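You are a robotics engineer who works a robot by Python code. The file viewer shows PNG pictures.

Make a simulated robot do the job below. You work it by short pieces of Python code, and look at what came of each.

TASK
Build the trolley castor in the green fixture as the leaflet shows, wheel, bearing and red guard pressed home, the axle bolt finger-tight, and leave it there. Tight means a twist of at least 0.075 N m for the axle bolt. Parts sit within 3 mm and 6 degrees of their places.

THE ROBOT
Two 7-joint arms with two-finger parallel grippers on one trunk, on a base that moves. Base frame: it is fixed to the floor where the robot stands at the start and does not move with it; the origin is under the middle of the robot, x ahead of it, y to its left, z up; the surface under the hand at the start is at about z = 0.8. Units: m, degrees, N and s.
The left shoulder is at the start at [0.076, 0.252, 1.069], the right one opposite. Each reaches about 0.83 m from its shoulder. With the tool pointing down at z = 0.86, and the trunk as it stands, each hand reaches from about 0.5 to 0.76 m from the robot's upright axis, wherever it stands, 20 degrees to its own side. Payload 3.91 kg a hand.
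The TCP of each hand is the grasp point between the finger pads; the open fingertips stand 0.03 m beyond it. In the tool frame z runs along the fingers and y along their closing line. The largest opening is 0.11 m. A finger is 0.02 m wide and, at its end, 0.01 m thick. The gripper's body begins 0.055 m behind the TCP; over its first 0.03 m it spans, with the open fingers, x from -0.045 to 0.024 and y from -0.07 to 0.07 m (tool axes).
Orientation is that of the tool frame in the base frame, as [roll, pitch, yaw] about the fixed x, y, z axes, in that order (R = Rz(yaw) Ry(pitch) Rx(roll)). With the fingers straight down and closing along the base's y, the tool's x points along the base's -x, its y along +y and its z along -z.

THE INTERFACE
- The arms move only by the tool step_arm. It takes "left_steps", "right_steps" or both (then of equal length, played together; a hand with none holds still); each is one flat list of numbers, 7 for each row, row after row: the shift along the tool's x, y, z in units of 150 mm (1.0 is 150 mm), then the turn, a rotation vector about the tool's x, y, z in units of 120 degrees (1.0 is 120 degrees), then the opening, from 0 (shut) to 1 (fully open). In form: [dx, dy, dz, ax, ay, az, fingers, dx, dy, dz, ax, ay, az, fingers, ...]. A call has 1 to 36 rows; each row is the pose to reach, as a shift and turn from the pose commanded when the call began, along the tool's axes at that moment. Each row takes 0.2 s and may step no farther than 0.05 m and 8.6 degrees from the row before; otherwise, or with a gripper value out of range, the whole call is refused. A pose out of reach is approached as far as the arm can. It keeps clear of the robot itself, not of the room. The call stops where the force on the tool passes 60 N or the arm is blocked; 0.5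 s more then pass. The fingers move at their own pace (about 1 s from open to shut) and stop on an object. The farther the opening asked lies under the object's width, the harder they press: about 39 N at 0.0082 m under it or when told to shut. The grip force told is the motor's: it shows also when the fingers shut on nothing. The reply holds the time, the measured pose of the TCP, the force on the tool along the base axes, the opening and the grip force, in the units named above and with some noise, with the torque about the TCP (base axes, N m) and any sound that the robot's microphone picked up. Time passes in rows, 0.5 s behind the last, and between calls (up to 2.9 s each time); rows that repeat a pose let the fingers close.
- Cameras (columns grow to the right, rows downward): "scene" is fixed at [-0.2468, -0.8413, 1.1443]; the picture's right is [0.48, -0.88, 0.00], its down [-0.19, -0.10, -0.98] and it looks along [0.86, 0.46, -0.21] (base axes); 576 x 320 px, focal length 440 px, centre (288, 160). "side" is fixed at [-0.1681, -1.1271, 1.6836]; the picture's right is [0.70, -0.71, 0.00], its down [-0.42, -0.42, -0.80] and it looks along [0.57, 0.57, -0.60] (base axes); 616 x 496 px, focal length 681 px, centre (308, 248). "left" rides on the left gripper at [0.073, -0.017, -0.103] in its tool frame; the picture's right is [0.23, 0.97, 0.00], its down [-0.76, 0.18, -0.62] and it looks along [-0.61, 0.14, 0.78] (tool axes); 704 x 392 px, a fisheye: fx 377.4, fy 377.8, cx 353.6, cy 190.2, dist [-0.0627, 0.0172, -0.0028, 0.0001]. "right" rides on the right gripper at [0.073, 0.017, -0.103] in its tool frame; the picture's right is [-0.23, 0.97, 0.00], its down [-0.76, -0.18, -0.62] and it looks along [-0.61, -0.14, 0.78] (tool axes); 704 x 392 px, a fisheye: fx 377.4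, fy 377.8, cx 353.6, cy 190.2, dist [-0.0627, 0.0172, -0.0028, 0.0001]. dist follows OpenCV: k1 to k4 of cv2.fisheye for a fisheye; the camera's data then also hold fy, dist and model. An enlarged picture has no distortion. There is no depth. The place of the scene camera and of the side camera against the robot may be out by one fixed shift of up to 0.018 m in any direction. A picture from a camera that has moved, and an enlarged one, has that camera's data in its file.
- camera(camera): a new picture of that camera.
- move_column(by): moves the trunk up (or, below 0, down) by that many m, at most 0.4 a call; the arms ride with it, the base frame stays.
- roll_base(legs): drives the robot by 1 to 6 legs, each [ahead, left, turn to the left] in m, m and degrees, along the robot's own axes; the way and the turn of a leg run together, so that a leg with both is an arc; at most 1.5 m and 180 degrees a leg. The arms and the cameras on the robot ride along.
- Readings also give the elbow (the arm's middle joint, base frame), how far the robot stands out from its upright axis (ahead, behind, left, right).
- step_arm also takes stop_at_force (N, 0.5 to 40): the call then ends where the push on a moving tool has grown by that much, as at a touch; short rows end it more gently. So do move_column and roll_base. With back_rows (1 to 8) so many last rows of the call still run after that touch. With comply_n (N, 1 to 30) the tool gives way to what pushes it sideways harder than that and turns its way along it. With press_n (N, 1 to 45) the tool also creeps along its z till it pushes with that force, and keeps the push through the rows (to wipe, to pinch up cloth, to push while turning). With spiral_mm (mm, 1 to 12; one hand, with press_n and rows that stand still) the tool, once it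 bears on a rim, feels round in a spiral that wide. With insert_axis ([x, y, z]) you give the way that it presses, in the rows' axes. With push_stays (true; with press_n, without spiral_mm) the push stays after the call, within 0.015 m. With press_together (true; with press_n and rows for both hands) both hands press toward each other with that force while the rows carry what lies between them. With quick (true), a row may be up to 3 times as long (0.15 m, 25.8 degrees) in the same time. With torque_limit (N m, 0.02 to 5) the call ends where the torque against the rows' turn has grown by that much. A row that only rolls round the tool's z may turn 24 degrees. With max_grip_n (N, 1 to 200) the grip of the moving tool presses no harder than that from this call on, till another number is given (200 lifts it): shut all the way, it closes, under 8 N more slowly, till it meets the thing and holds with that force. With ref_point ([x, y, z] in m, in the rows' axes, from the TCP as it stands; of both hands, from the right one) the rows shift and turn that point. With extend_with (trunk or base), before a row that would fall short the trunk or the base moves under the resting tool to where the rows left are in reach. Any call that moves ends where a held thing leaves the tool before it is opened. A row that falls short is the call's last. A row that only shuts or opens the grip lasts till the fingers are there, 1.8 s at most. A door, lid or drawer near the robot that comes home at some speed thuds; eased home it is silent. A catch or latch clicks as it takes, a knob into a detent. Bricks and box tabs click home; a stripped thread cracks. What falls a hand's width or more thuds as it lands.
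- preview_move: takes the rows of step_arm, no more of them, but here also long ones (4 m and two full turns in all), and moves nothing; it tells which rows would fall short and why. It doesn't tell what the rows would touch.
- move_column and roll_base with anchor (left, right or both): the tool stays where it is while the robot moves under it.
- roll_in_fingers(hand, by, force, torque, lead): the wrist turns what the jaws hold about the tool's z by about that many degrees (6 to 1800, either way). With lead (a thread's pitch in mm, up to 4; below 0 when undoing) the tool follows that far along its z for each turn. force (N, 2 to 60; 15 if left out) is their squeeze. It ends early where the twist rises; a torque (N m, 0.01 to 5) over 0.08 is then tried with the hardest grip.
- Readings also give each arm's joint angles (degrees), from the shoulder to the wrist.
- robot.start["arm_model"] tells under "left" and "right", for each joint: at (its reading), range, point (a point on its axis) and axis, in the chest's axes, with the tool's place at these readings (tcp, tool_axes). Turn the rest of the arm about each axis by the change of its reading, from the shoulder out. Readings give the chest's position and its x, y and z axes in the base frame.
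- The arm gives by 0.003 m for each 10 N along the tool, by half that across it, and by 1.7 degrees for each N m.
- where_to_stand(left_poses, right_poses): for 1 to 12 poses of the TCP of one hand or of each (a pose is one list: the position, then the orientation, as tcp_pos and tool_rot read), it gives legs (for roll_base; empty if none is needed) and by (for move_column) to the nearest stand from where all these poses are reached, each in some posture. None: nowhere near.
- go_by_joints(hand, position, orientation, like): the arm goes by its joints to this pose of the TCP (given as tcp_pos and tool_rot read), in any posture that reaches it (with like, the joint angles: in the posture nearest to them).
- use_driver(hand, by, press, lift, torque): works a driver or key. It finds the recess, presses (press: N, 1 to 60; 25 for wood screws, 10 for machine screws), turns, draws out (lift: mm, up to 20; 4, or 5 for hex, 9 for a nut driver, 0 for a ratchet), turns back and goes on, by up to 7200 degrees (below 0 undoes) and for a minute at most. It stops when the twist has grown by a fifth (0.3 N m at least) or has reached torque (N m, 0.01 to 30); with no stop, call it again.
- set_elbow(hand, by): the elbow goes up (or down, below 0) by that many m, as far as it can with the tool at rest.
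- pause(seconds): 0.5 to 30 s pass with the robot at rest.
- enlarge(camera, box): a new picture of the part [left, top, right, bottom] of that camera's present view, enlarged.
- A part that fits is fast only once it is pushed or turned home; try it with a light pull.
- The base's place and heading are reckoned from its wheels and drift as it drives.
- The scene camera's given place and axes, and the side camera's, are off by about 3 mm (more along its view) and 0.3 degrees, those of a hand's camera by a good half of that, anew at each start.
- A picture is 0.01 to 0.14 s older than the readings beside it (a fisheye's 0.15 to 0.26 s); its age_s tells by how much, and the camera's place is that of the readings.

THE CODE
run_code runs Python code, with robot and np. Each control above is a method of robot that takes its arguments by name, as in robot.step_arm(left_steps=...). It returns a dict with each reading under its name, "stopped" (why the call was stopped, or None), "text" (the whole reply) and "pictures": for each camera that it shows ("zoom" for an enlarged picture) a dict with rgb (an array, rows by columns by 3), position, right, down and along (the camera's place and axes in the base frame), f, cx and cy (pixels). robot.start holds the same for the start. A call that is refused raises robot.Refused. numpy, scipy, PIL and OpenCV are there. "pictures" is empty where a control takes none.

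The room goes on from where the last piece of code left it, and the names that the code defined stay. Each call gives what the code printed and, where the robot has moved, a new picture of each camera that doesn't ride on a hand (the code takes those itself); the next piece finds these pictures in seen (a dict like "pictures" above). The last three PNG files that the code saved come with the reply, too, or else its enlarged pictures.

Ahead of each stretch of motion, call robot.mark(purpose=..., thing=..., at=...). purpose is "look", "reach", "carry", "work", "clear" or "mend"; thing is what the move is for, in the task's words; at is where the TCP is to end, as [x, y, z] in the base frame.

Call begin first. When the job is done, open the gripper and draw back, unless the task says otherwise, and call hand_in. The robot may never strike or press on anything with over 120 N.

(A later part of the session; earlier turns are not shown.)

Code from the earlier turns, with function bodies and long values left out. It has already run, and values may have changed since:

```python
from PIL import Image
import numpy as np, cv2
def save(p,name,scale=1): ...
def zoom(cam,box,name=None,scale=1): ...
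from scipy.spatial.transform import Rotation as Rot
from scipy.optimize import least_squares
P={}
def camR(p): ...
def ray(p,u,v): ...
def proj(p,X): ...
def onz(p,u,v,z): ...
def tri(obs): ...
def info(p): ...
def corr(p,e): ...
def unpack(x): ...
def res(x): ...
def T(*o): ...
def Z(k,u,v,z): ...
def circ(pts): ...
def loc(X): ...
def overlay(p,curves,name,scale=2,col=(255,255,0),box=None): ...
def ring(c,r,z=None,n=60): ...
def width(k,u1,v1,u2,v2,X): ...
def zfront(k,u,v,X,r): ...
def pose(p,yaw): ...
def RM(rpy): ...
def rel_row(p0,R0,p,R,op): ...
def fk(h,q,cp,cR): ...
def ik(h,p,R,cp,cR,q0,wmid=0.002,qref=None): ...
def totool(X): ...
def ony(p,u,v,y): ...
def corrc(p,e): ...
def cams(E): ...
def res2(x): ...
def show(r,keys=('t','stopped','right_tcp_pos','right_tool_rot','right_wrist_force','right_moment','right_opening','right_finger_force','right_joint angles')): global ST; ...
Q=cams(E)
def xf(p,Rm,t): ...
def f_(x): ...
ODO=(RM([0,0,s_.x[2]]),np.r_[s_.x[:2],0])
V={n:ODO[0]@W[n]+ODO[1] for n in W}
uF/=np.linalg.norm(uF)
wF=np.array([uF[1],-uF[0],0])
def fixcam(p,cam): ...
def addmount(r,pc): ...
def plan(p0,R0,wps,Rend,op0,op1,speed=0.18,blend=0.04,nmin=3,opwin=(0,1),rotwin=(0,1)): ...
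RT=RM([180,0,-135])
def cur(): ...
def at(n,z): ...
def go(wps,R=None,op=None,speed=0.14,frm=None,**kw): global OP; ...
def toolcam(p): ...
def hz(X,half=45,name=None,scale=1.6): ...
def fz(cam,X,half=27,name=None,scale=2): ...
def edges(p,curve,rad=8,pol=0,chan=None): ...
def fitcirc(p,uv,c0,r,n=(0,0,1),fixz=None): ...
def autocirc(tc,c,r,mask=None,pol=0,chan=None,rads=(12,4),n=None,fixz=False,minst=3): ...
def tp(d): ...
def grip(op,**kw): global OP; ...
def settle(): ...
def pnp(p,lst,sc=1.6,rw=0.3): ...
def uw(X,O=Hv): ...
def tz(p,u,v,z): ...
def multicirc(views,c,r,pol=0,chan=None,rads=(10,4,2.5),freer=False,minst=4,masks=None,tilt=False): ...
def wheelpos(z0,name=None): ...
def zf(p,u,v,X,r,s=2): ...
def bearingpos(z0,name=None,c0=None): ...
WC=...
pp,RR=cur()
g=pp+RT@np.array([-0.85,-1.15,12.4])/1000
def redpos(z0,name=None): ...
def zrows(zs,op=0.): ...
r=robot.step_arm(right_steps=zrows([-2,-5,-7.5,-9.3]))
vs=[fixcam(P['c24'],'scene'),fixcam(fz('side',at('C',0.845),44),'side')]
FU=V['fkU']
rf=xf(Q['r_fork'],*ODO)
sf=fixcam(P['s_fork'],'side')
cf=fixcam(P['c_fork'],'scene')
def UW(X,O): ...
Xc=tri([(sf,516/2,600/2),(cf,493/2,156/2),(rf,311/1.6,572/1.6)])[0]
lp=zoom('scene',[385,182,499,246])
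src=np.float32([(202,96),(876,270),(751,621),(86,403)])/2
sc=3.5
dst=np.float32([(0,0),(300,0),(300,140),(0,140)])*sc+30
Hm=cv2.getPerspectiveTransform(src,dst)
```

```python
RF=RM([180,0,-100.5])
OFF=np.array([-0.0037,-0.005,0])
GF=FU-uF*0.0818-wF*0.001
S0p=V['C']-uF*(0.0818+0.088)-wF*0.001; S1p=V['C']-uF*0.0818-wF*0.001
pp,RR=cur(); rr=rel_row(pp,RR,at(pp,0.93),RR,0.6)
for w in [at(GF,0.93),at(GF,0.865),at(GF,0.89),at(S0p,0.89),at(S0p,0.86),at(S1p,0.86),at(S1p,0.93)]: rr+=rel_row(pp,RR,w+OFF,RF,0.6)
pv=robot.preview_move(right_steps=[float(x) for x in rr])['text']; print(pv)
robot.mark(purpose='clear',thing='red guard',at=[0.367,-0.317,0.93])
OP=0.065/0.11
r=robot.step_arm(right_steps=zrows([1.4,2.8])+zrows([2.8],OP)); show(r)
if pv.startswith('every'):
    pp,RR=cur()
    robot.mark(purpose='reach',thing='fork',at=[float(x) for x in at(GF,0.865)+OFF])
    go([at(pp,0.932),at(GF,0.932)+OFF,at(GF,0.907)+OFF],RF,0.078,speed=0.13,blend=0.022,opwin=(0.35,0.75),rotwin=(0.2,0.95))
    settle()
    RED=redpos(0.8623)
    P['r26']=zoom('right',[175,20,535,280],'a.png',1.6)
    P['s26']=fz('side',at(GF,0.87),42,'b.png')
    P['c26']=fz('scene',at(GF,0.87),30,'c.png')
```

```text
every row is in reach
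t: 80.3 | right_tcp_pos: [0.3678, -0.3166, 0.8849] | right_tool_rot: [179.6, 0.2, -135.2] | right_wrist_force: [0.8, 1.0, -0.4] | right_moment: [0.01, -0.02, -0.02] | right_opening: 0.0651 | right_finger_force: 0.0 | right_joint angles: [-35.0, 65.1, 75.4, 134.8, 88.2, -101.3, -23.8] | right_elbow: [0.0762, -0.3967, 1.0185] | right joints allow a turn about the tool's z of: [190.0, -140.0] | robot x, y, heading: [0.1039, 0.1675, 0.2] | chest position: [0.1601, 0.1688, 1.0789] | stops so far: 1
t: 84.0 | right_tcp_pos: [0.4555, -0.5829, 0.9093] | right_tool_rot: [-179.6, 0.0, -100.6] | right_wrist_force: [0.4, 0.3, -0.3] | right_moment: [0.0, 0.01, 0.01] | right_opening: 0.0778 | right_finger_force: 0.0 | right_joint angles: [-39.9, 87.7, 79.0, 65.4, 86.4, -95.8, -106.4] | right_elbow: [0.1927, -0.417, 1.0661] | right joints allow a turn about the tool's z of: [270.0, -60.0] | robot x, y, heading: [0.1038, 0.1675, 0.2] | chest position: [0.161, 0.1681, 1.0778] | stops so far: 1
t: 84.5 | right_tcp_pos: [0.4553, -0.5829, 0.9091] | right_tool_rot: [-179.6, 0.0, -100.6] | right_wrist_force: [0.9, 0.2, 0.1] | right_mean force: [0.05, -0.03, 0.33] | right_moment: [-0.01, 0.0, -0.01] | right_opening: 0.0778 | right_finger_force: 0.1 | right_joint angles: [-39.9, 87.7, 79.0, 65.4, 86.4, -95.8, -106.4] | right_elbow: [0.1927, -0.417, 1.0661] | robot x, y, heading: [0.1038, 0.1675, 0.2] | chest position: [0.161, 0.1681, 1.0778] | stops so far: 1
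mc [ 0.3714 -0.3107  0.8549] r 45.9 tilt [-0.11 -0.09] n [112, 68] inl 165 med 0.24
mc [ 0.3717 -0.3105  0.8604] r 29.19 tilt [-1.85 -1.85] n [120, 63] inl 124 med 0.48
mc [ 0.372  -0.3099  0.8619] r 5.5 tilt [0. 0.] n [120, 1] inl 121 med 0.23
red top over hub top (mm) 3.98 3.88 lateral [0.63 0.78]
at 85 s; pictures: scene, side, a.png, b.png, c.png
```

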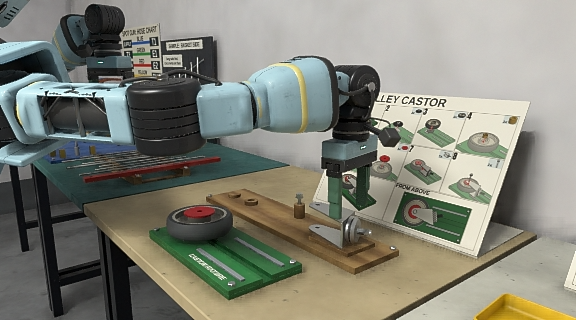

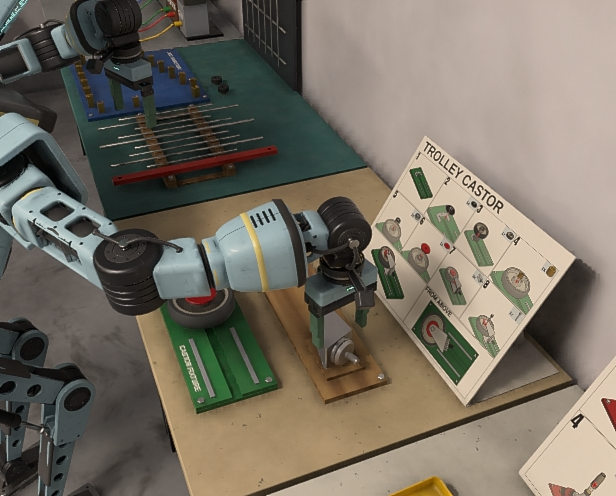

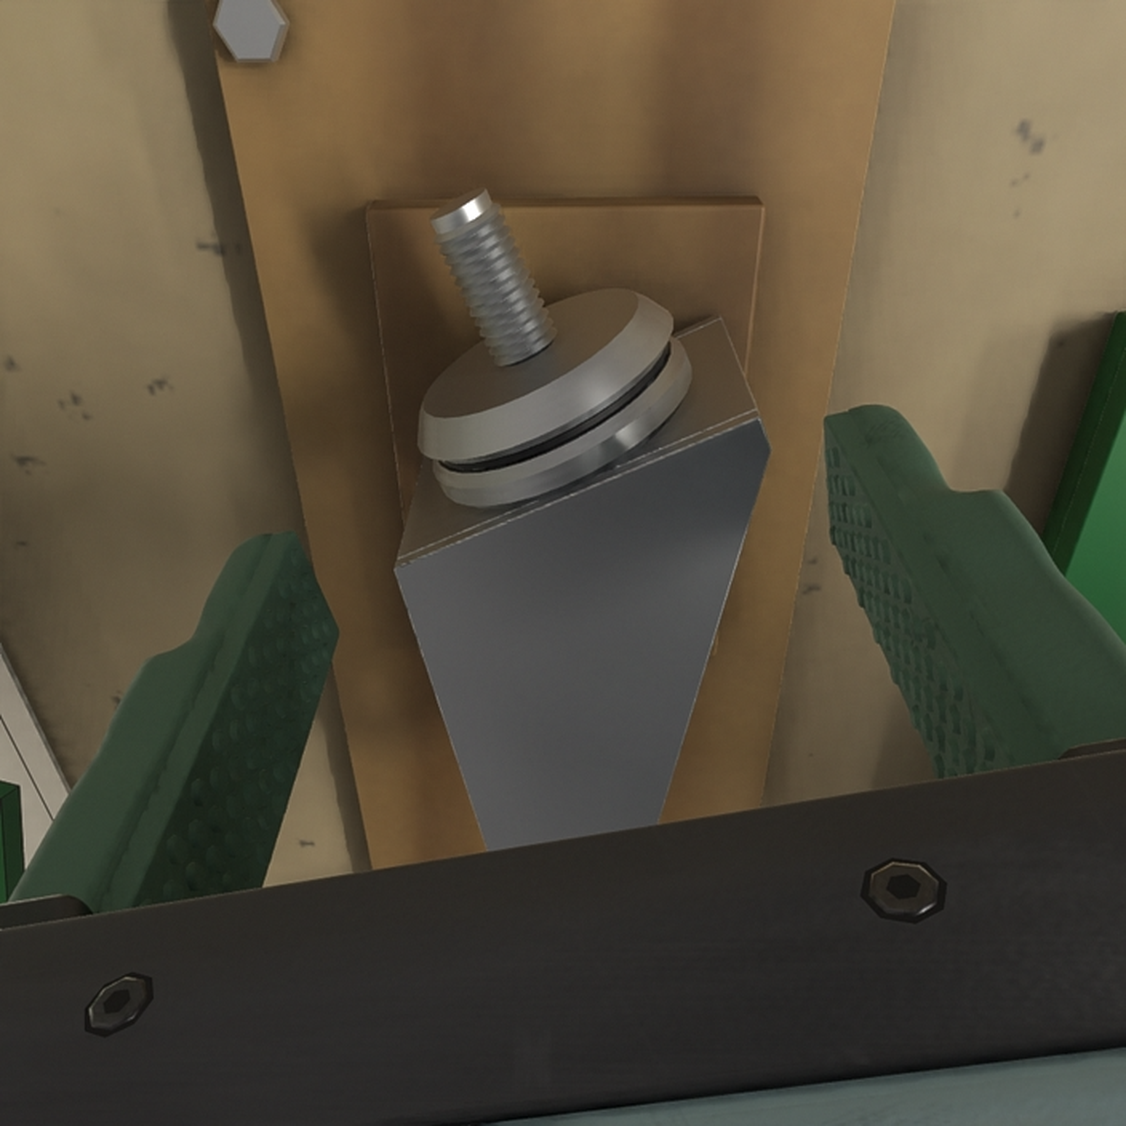

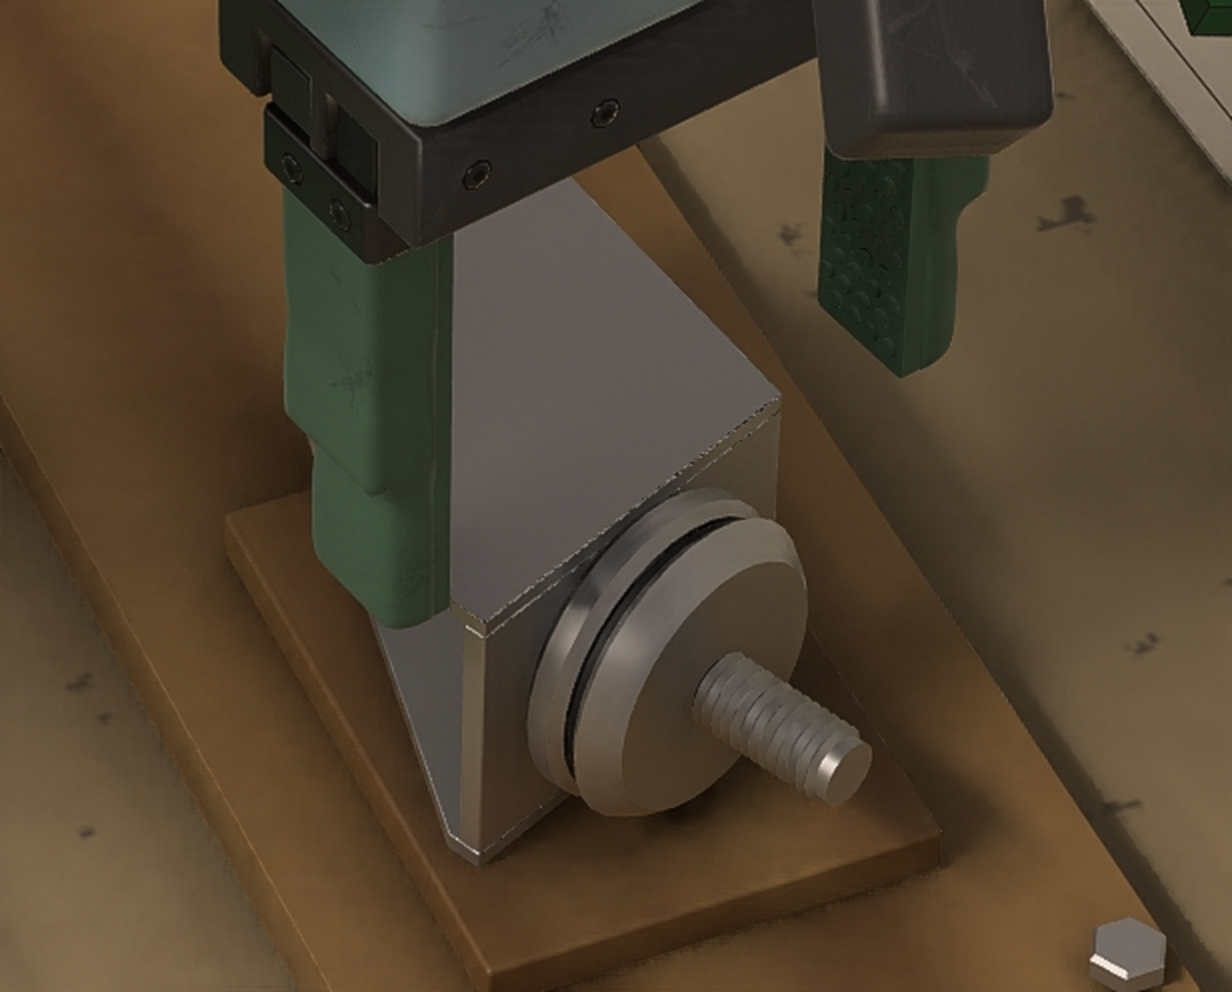

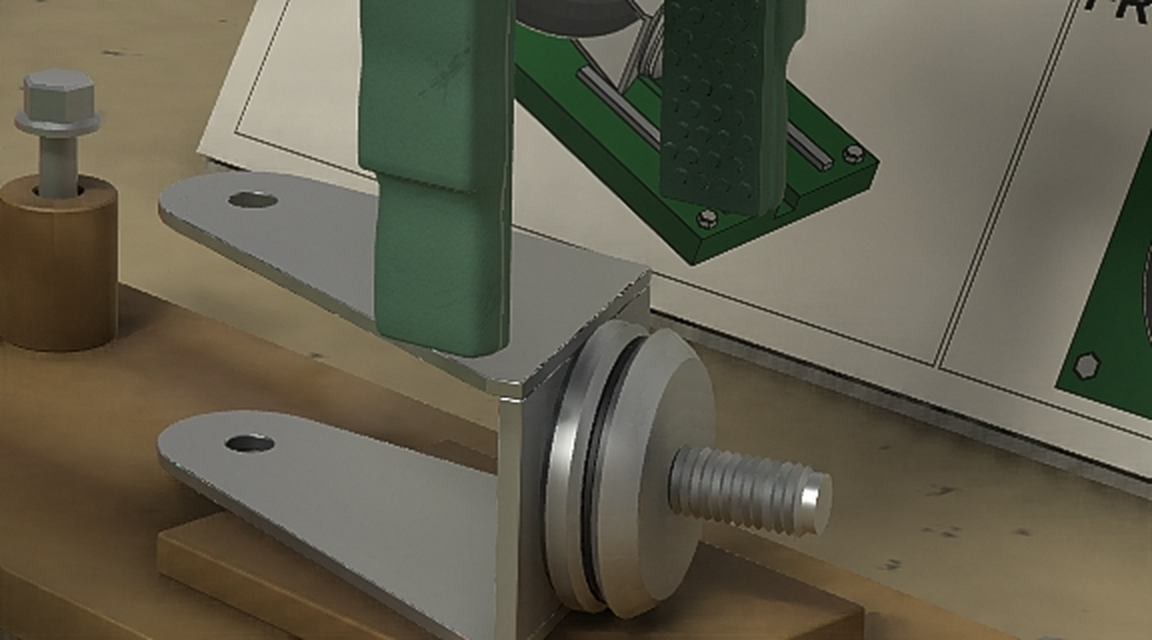

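```python
v=[fixcam(P['c26'],'scene'),fixcam(P['s26'],'side')]
def T2(v,a,b): 
    X,e=tri([(v[0],a[0]/2,a[1]/2),(v[1],b[0]/2,b[1]/2)]); return X
FK={'c1':T2(v,(650,269),(780,396)),'c2':T2(v,(522,386),(484,622)),'c2b':T2(v,(489,381),(454,606)),'stem':T2(v,(824,505),(851,777))}
sfx=[fixcam(P['c_fork'],'scene'),fixcam(P['s_fork'],'side')]
V['ris1']=T2(sfx,(534,443),(519,828)); V['ris2']=T2(sfx,(787,348),(811,737)); V['bb']=T2(sfx,(951,383),(932,806))
for n in FK: print(n,UW(FK[n],FU))
t_,R_=pnp(P['r26'],[(FK['c1'],396,570),(FK['c2'],759,418),('ris1',763,205),('ris2',367,209),('bb',250,26),(FK['c2']-[0,0,0.0497],721,315)])
print(Rot.from_matrix(R_).as_euler('xyz',degrees=True))
tc=toolcam(P['r26'])
zt=(R_.T@(FK['c1']-t_))[2]; zt2=(R_.T@(FK['c2']-t_))[2]
for n,a,z_ in [('c1',(396,570),zt),('c2',(759,418),zt2),('c2b',(770,450),zt2),('edgeR',(486,849),zt),('edgeL',(659,825),zt2)]: print(n,onz(tc,a[0]/1.6,a[1]/1.6,z_)*1000)
print('fingertip',T2(v,(760,216),(901,377)),t_+R_@[0.01,-0.04,0.03])
```

```text
c1 [-69.9  29.1 869.3]
c2 [-95.5 -28.6 869.1]
c2b [-90.9 -31.4 869.2]
stem [-120.9   17.1  844.8]
pnp tcp [ 0.4589 -0.5776  0.9084] d [ 3.58  5.25 -0.73] rot [-0.14  0.06  0.12] res [ 0.2 -1.  -0.   0.9  3.4 -0.6  0.8 -0.5 -1.9  1.  -1.5  0.2]
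[-179.6326   -0.1485 -100.4785]
c1 [ -5.5199 -30.056   39.2135]
c2 [ 7.4714 31.9753 39.061 ]
c2b [ 1.942  33.1177 39.061 ]
edgeR [-74.9927 -33.8421  39.2135]
edgeL [-75.9044   3.0926  39.061 ]
fingertip [ 0.4961 -0.5951  0.8798] [ 0.4966 -0.5949  0.8787]
at 85 s; pictures: none, as the robot has not moved
```

```python
g=tp([-0.6,1.5,44])
go([g+[0,0,0.034],g],RF,op=0.074,speed=0.04,blend=0.005)
r=grip(0,max_grip_n=200)
P['r27']=zoom('right',[175,20,535,280],'a.png',1.6)
P['c27']=fz('scene',at(GF,0.86),30,'c.png')
```

```text
t: 86.1 | right_tcp_pos: [0.4526, -0.5821, 0.864] | right_tool_rot: [179.6, 0.1, -100.5] | right_wrist_force: [-0.7, 0.1, -0.4] | right_moment: [0.03, -0.01, 0.05] | right_opening: 0.0749 | right_finger_force: 0.1 | right_joint angles: [-42.6, 87.4, 73.1, 65.8, 89.9, -88.7, -106.0] | right_elbow: [0.1959, -0.4192, 1.0654] | right joints allow a turn about the tool's z of: [270.0, -60.0] | robot x, y, heading: [0.1038, 0.1675, 0.2] | chest position: [0.161, 0.1681, 1.0778] | stops so far: 1
t: 87.1 | right_tcp_pos: [0.4524, -0.5816, 0.864] | right_tool_rot: [179.9, 0.0, -100.4] | right_wrist_force: [0.5, 0.1, 0.4] | right_mean force: [0.24, -0.28, 0.45] | right_moment: [0.02, -0.07, 0.04] | right_opening: 0.0634 | right_finger_force: 38.1 | right_joint angles: [-42.5, 87.2, 73.1, 66.1, 89.9, -88.6, -106.1] | right_elbow: [0.1919, -0.4178, 1.0635] | right joints allow a turn about the tool's z of: [270.0, -60.0] | robot x, y, heading: [0.1039, 0.1675, 0.2] | chest position: [0.161, 0.1681, 1.0778] | stops so far: 1
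at 87 s; pictures: scene, side, a.png, c.png
```

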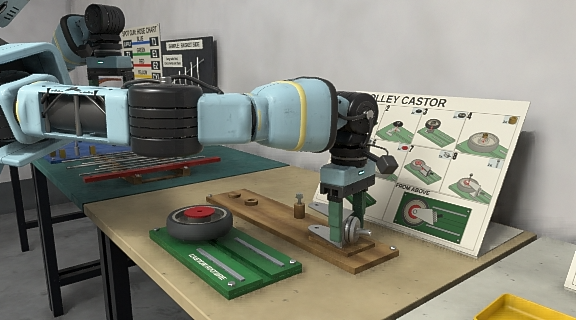

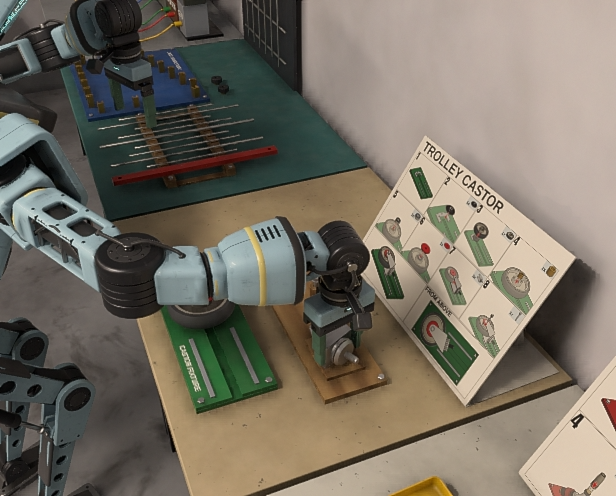

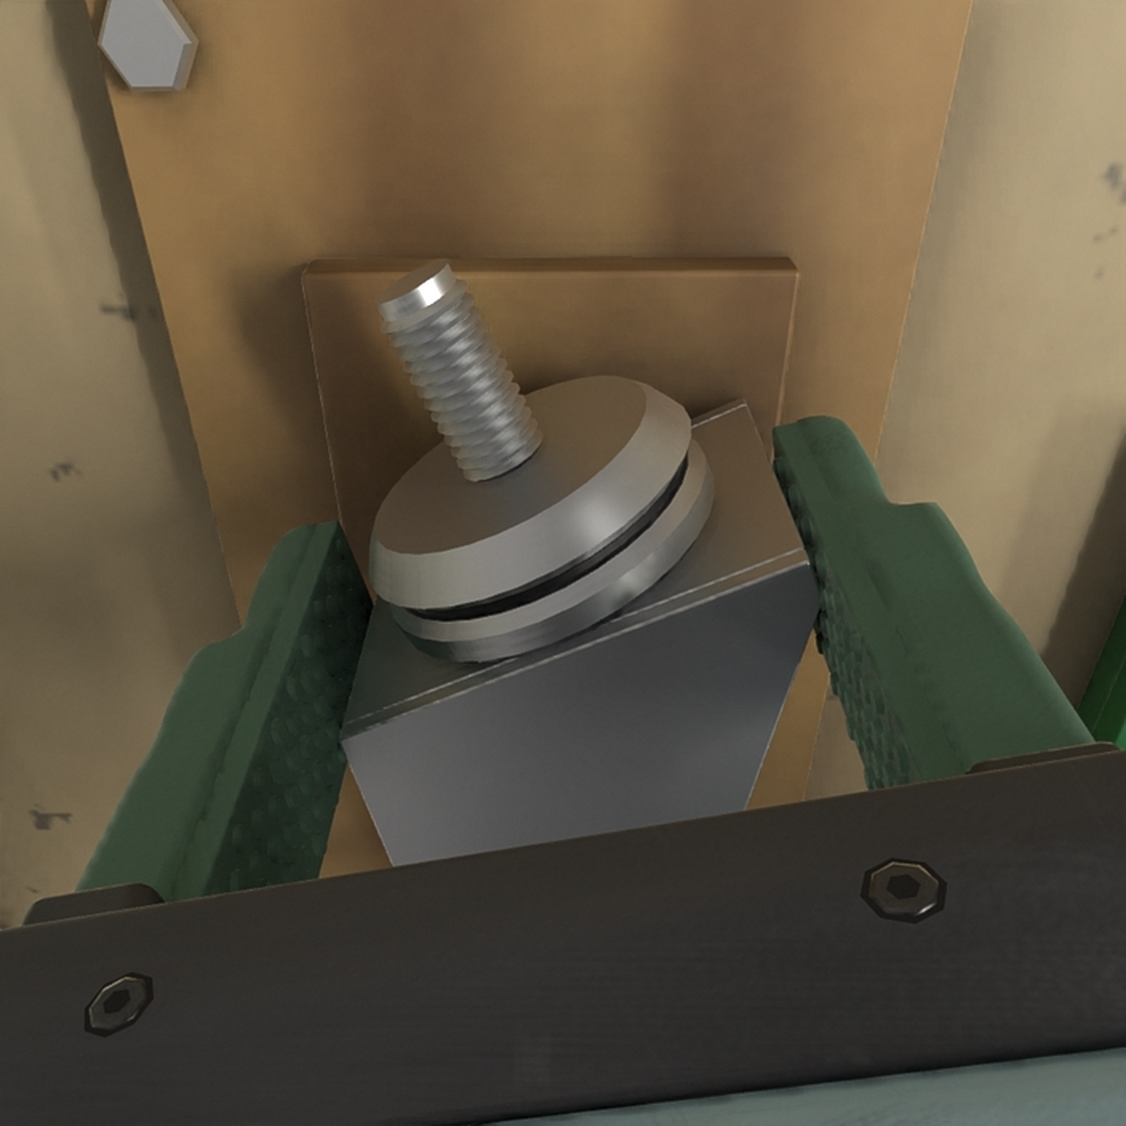

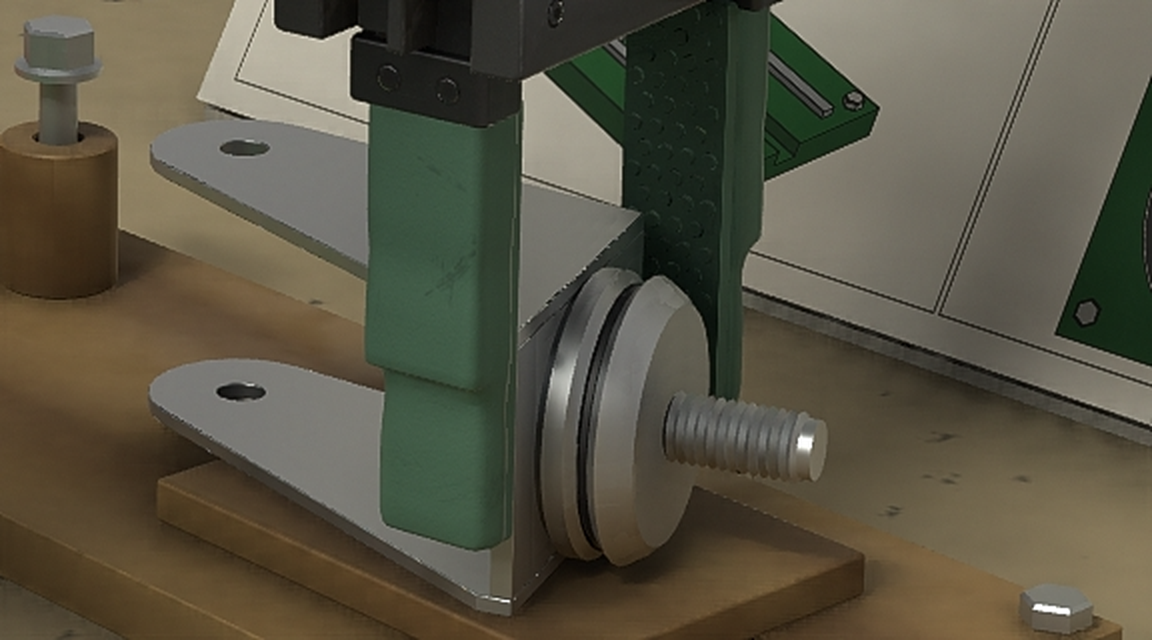

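```python
pp,RR=cur()
tgt=at(pp+(S0p-GF),0.872)+wF*0.001
robot.mark(purpose='carry',thing='fork',at=[float(x) for x in at(tgt,0.86)])
go([at(pp,0.895),at(tgt,0.895),tgt],speed=0.1,blend=0.018)
settle()
P['r28']=zoom('right',[175,20,535,280],'a.png',1.6)
P['s28']=fz('side',at(S0p+uF*0.03,0.845),52,'b.png')
P['c28']=fz('scene',at(S0p+uF*0.04,0.848),38,'c.png')
```

```text
t: 90.0 | right_tcp_pos: [0.2998, -0.4702, 0.8731] | right_tool_rot: [179.8, 0.0, -100.4] | right_wrist_force: [1.0, 0.0, -4.2] | right_moment: [-0.02, -0.01, 0.0] | right_opening: 0.0624 | right_finger_force: 33.1 | right_joint angles: [-41.5, 53.7, 82.9, 112.5, 83.3, -99.8, -93.4] | right_elbow: [0.0165, -0.3688, 1.0179] | right joints allow a turn about the tool's z of: [260.0, -80.0] | robot x, y, heading: [0.1038, 0.1675, 0.2] | chest position: [0.1611, 0.1681, 1.0802] | stops so far: 1
t: 90.5 | right_tcp_pos: [0.2997, -0.4702, 0.8731] | right_tool_rot: [179.8, -0.1, -100.4] | right_wrist_force: [0.1, 0.4, -4.2] | right_mean force: [0.07, -0.31, -4.66] | right_moment: [-0.08, -0.01, -0.01] | right_opening: 0.0623 | right_finger_force: 33.3 | right_joint angles: [-41.6, 53.7, 82.9, 112.5, 83.2, -99.9, -93.3] | right_elbow: [0.0165, -0.3688, 1.0179] | robot x, y, heading: [0.1038, 0.1675, 0.2] | chest position: [0.1612, 0.1681, 1.0802] | stops so far: 1
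at 90 s; pictures: scene, side, a.png, b.png, c.png
```

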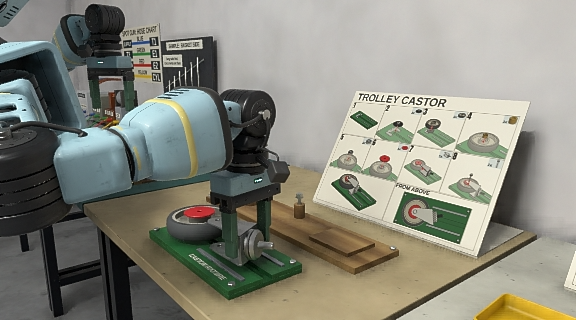

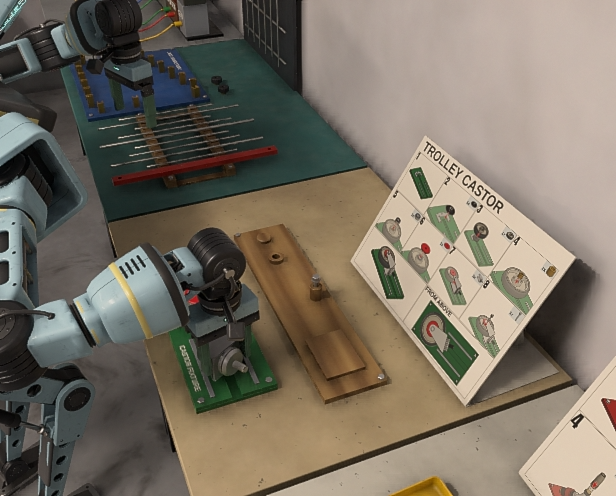

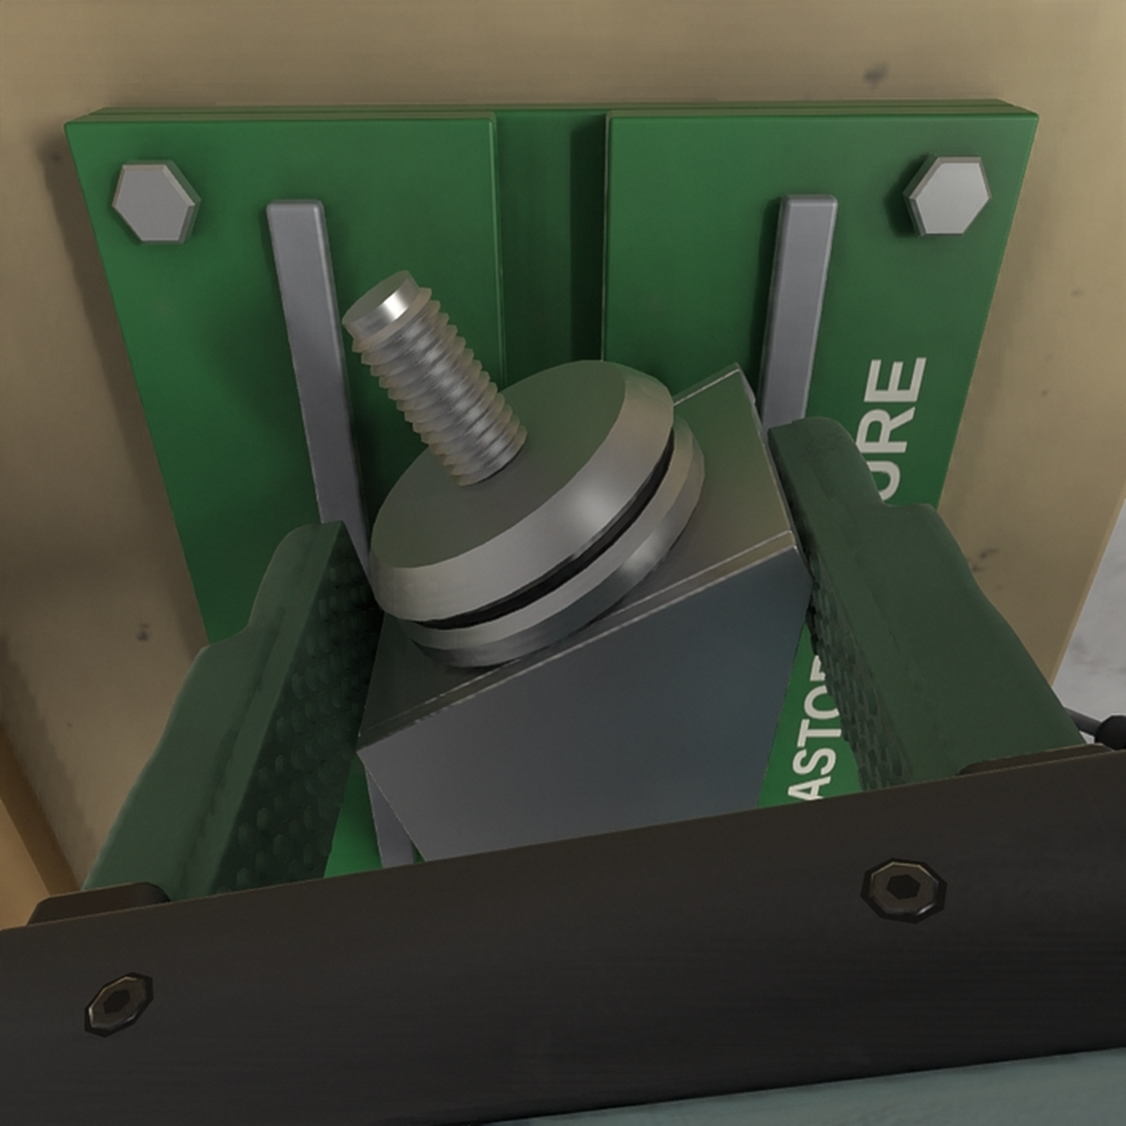

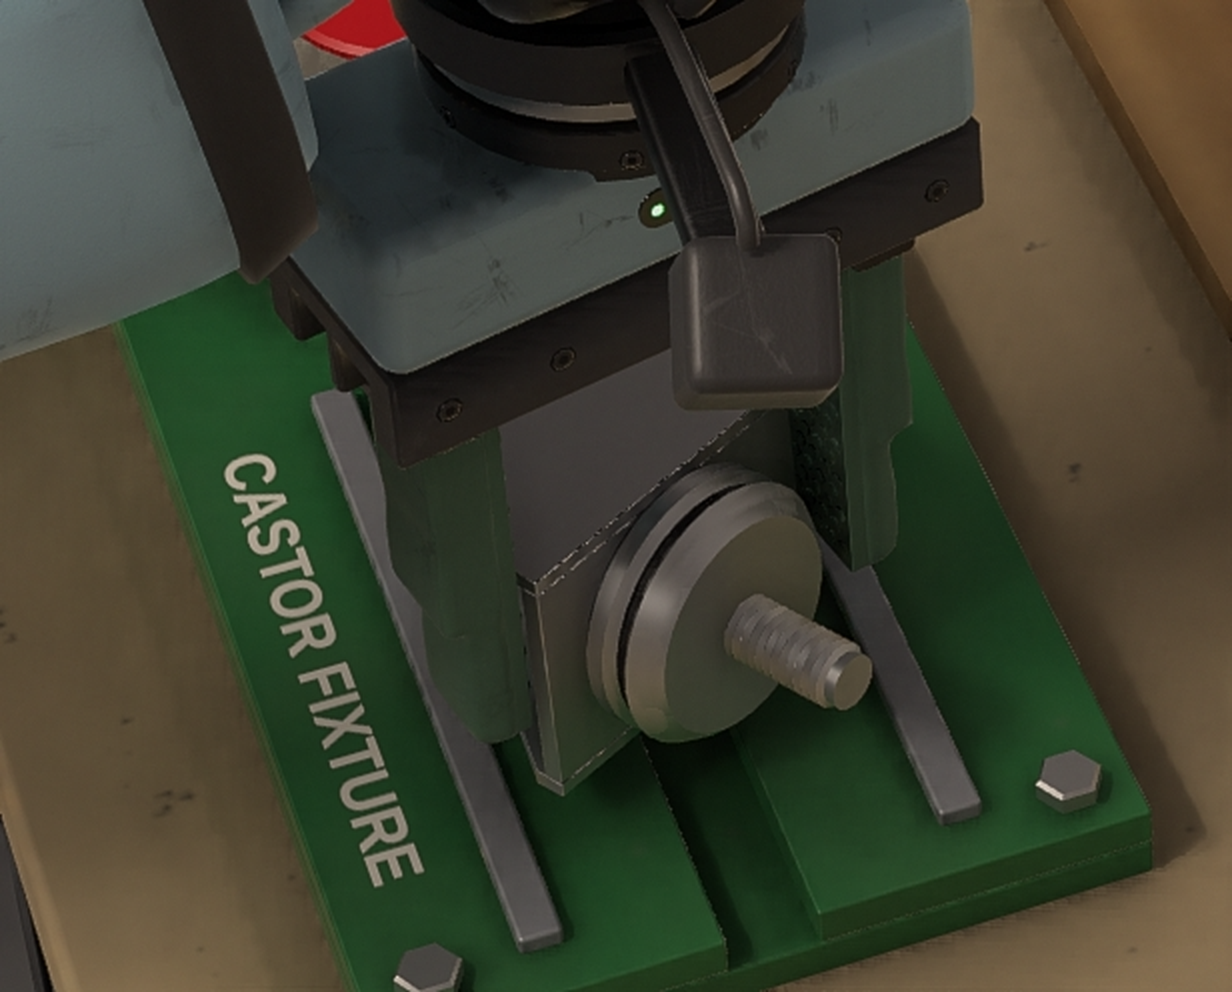

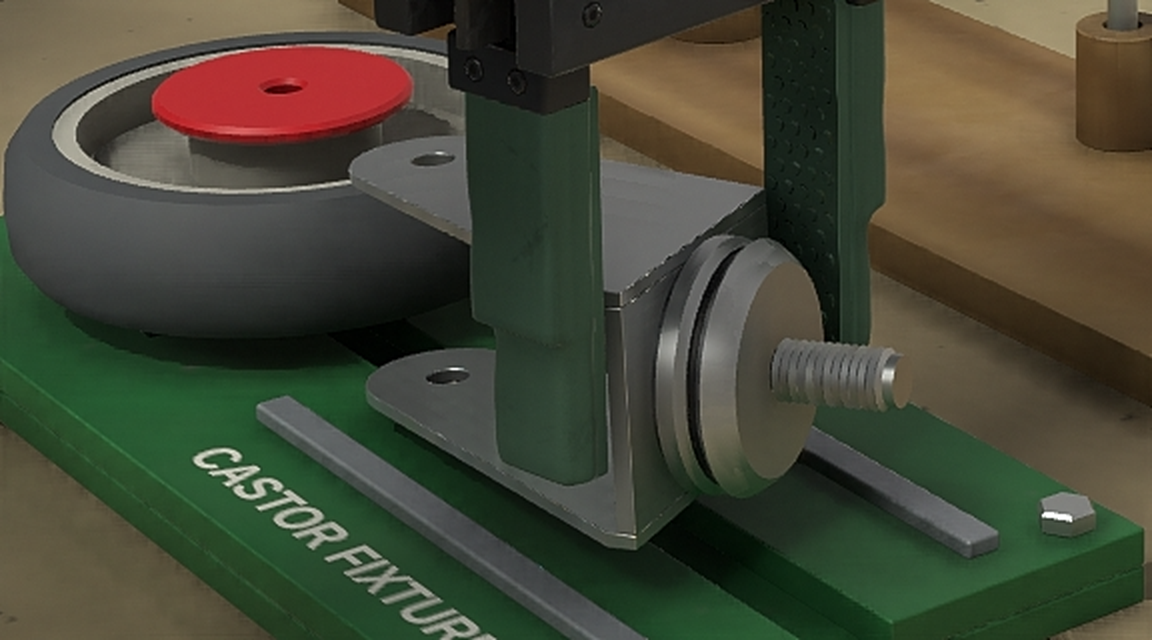

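```python
def worldcam(p,t,R): return xf(toolcam(p),R,t)
B=np.stack([uF,wF,[0,0,1]],1)  # (u,w,z) -> base, left-handed labels are fine for points
w26=worldcam(P['r26'],t_,R_)
c25,s25,c26,s26=fixcam(P['c25'],'scene'),fixcam(P['s25'],'side'),fixcam(P['c26'],'scene'),fixcam(P['s26'],'side')
rest=[('hU',c25,376,121,2),('hL',c25,372,401,2),('c1',c25,833,198,2),('c2',c25,688,335,2),('stem',c25,1031,471,2),
('hU',s25,449,193,2),('c1',s25,821,441,2),('c2',s25,526,667,2),('c2l',s25,524,911,2),('stem',s25,890,821,2),
('hU',rf,859,792,1.6),('hL',rf,882,653,1.6),('c1',rf,467,863,1.6),('c2',rf,311,572,1.6),
('c1',w26,396,570,1.6),('c2',w26,759,418,1.6),('c2l',w26,721,315,1.6),('stem',w26,458,203,1.6),('c2l',cf,489,398,2)]
def model(x): 
    H_=x[0]; return {'hU':np.array([0,0,H_]),'hL':np.array([0,0,x[1]]),'c1':np.array([x[2],x[3],H_]),'c2':np.array([x[4],x[5],H_]),'c2l':np.array([x[4],x[5],0]),'stem':np.array([x[6],x[7],H_/2])}
def f_(x):
    M=model(x[3:]); return np.concatenate([proj(c,x[:3]+B@M[n])[0]-np.array([u,v])/s for n,c,u,v,s in rest])
s_=least_squares(f_,np.r_[at(FU,0.82),0.0497,0.003,-.0699,.0291,-.0955,-.0286,-.1209,.0171],x_scale=0.001,loss='soft_l1')
FM=model(s_.x[3:]); print(s_.x,s_.fun.round(1))
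def forkpose(ob,x0):
    def f(x):
        Rr=Rot.from_rotvec(x[3:]).as_matrix(); return np.concatenate([proj(c,x[:3]+Rr@B@FM[n])[0]-np.array([u,v])/s for n,c,u,v,s in ob])
    s=least_squares(f,np.r_[x0,0,0,0],x_scale=[.001]*3+[.01]*3,loss='soft_l1'); Rr=Rot.from_rotvec(s.x[3:]).as_matrix()
    print('fork hole (u,w,z bottom)',UW(s.x[:3],V['C']),'rot about u,w,z',np.degrees(B.T@s.x[3:]).round(2),'res',s.fun.round(1))
    for n in ('c2l',): print(n,UW(s.x[:3]+Rr@B@FM[n],V['C']),'c1l',UW(s.x[:3]+Rr@B@(FM['c1']*[1,1,0]),V['C']))
    return s.x[:3],Rr
t28,R28=pnp(P['r28'],[('cNR',65,125),('cNL',1039,115),('bNR',152,202),('bNL',951,195)])
w28=worldcam(P['r28'],t28,R28); c28,s28=fixcam(P['c28'],'scene'),fixcam(P['s28'],'side')
ob=[('hU',c28,433,159,2),('hL',c28,447,376,2),('c2',c28,620,293,2),('c2l',c28,637,550,2),('stem',c28,904,381,2),
('c2',s28,536,582,2),('c2l',s28,565,796,2),('stem',s28,852,683,2),
('c1',w28,356,754,1.6),('c2',w28,795,544,1.6),('c2l',w28,737,363,1.6),('stem',w28,375,293,1.6)]
fo,fR=forkpose(ob,at(V['C']-uF*0.088,0.829))
print('fork in tool',R28.T@(fo-t28)*1000,[ (R28.T@(fo+fR@B@FM[n]-t28)*1000).round(1) for n in ('c1','c2','stem')])
```

```text
[ 0.4903 -0.5023  0.8205  0.0492  0.0027 -0.07    0.029  -0.0961 -0.0289 -0.1208  0.0168] [ 0.2  0.5  0.5  0.1 -0.1 -0.2 -0.8 -2.1  0.5 -0.6  0.   0.6 -0.1  0.3  1.1  0.8 -0.6  0.  -0.4 -0.7  0.6 -0.3  0.3  0.1  0.4 -0.4 -0.1  1.1 -0.5 -0.2  0.7
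 -0.1 -0.8 -0.4  0.2 -0.3 -0.7  0.2]
pnp tcp [ 0.303  -0.4651  0.8745] d [3.28 5.06 1.42] rot [-0.08 -0.13  0.07] res [-0.4 -1.1 -1.6 -0.5  0.6  1.6  1.2  0.4]
fork hole (u,w,z bottom) [-91.1 -10.3 823.6] rot about u,w,z [ 0.43 -3.92  6.88] res [-0.2 -0.1  0.5 -0.4  0.1 -1.  -0.3 -1.3 -0.9 -0.9 -1.1  1.  -1.4  0.1 -0.6  0.2  0.2 -3.3 -1.1 -0.3 -0.9 -1.1 -0.1  0.9]
c2l [-189.7  -27.4  830.4] c1l [-157.    26.9  828. ]
fork in tool [-77.6353  -8.3268  50.7249] [array([ -8.3, -31. ,  -2.6]), array([11.8, 29.2, -5. ]), array([ 42.4, -13.4,  18.5])]
at 90 s; pictures: none, as the robot has not moved
```

```python
def fork_to(fo,fR,t,R,hole):
    Rd=fR.T@R; td=hole-fR.T@(fo-t); return td,Rd
td,Rd=fork_to(fo,fR,t28,R28,at(V['C']-uF*0.090,0.8152))
print((td-t28)*1000,Rot.from_matrix(Rd).as_euler('xyz',degrees=True))
rv=Rot.from_matrix(R28.T@Rd).as_rotvec(); rows=[]
for fr,fz_ in [(0.3,0.0),(0.75,0.12),(1,0.3),(1,0.55),(1,0.8),(1,1.0)]:
    p=t28+(td-t28)*np.array([fr,fr,fz_]); rows+=rel_row(t28,R28,p,R28@Rot.from_rotvec(rv*fr).as_matrix(),0)
r=robot.step_arm(right_steps=[float(x) for x in rows],stop_at_force=6); show(r)
P['r29']=zoom('right',[175,20,535,280],'a.png',1.6)
P['s29']=fz('side',at(S0p+uF*0.03,0.845),52,'b.png')
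P['c29']=fz('scene',at(S0p+uF*0.04,0.848),38,'c.png')
```

```text
[ -0.7202  -2.631  -13.7794] [-179.0099    3.6398 -107.1846]
t: 92.5 | right_tcp_pos: [0.2991, -0.4739, 0.8615] | right_tool_rot: [-179.2, 3.7, -107.3] | right_wrist_force: [0.2, 0.3, -2.2] | right_moment: [-0.05, 0.02, 0.04] | right_opening: 0.0623 | right_finger_force: 33.9 | right_joint angles: [-39.7, 52.8, 80.7, 109.8, 85.0, -98.0, -89.3] | right_elbow: [0.0103, -0.3668, 1.0094] | right joints allow a turn about the tool's z of: [260.0, -80.0] | robot x, y, heading: [0.1038, 0.1675, 0.2] | chest position: [0.1612, 0.1683, 1.0802] | stops so far: 1 | stopped in row 6 (right hand): the force on the tool changed by as much as was asked; the commanded pose now lies on the row's line, as far along as the tool got
at 92 s; pictures: scene, side, a.png, b.png, c.png
```

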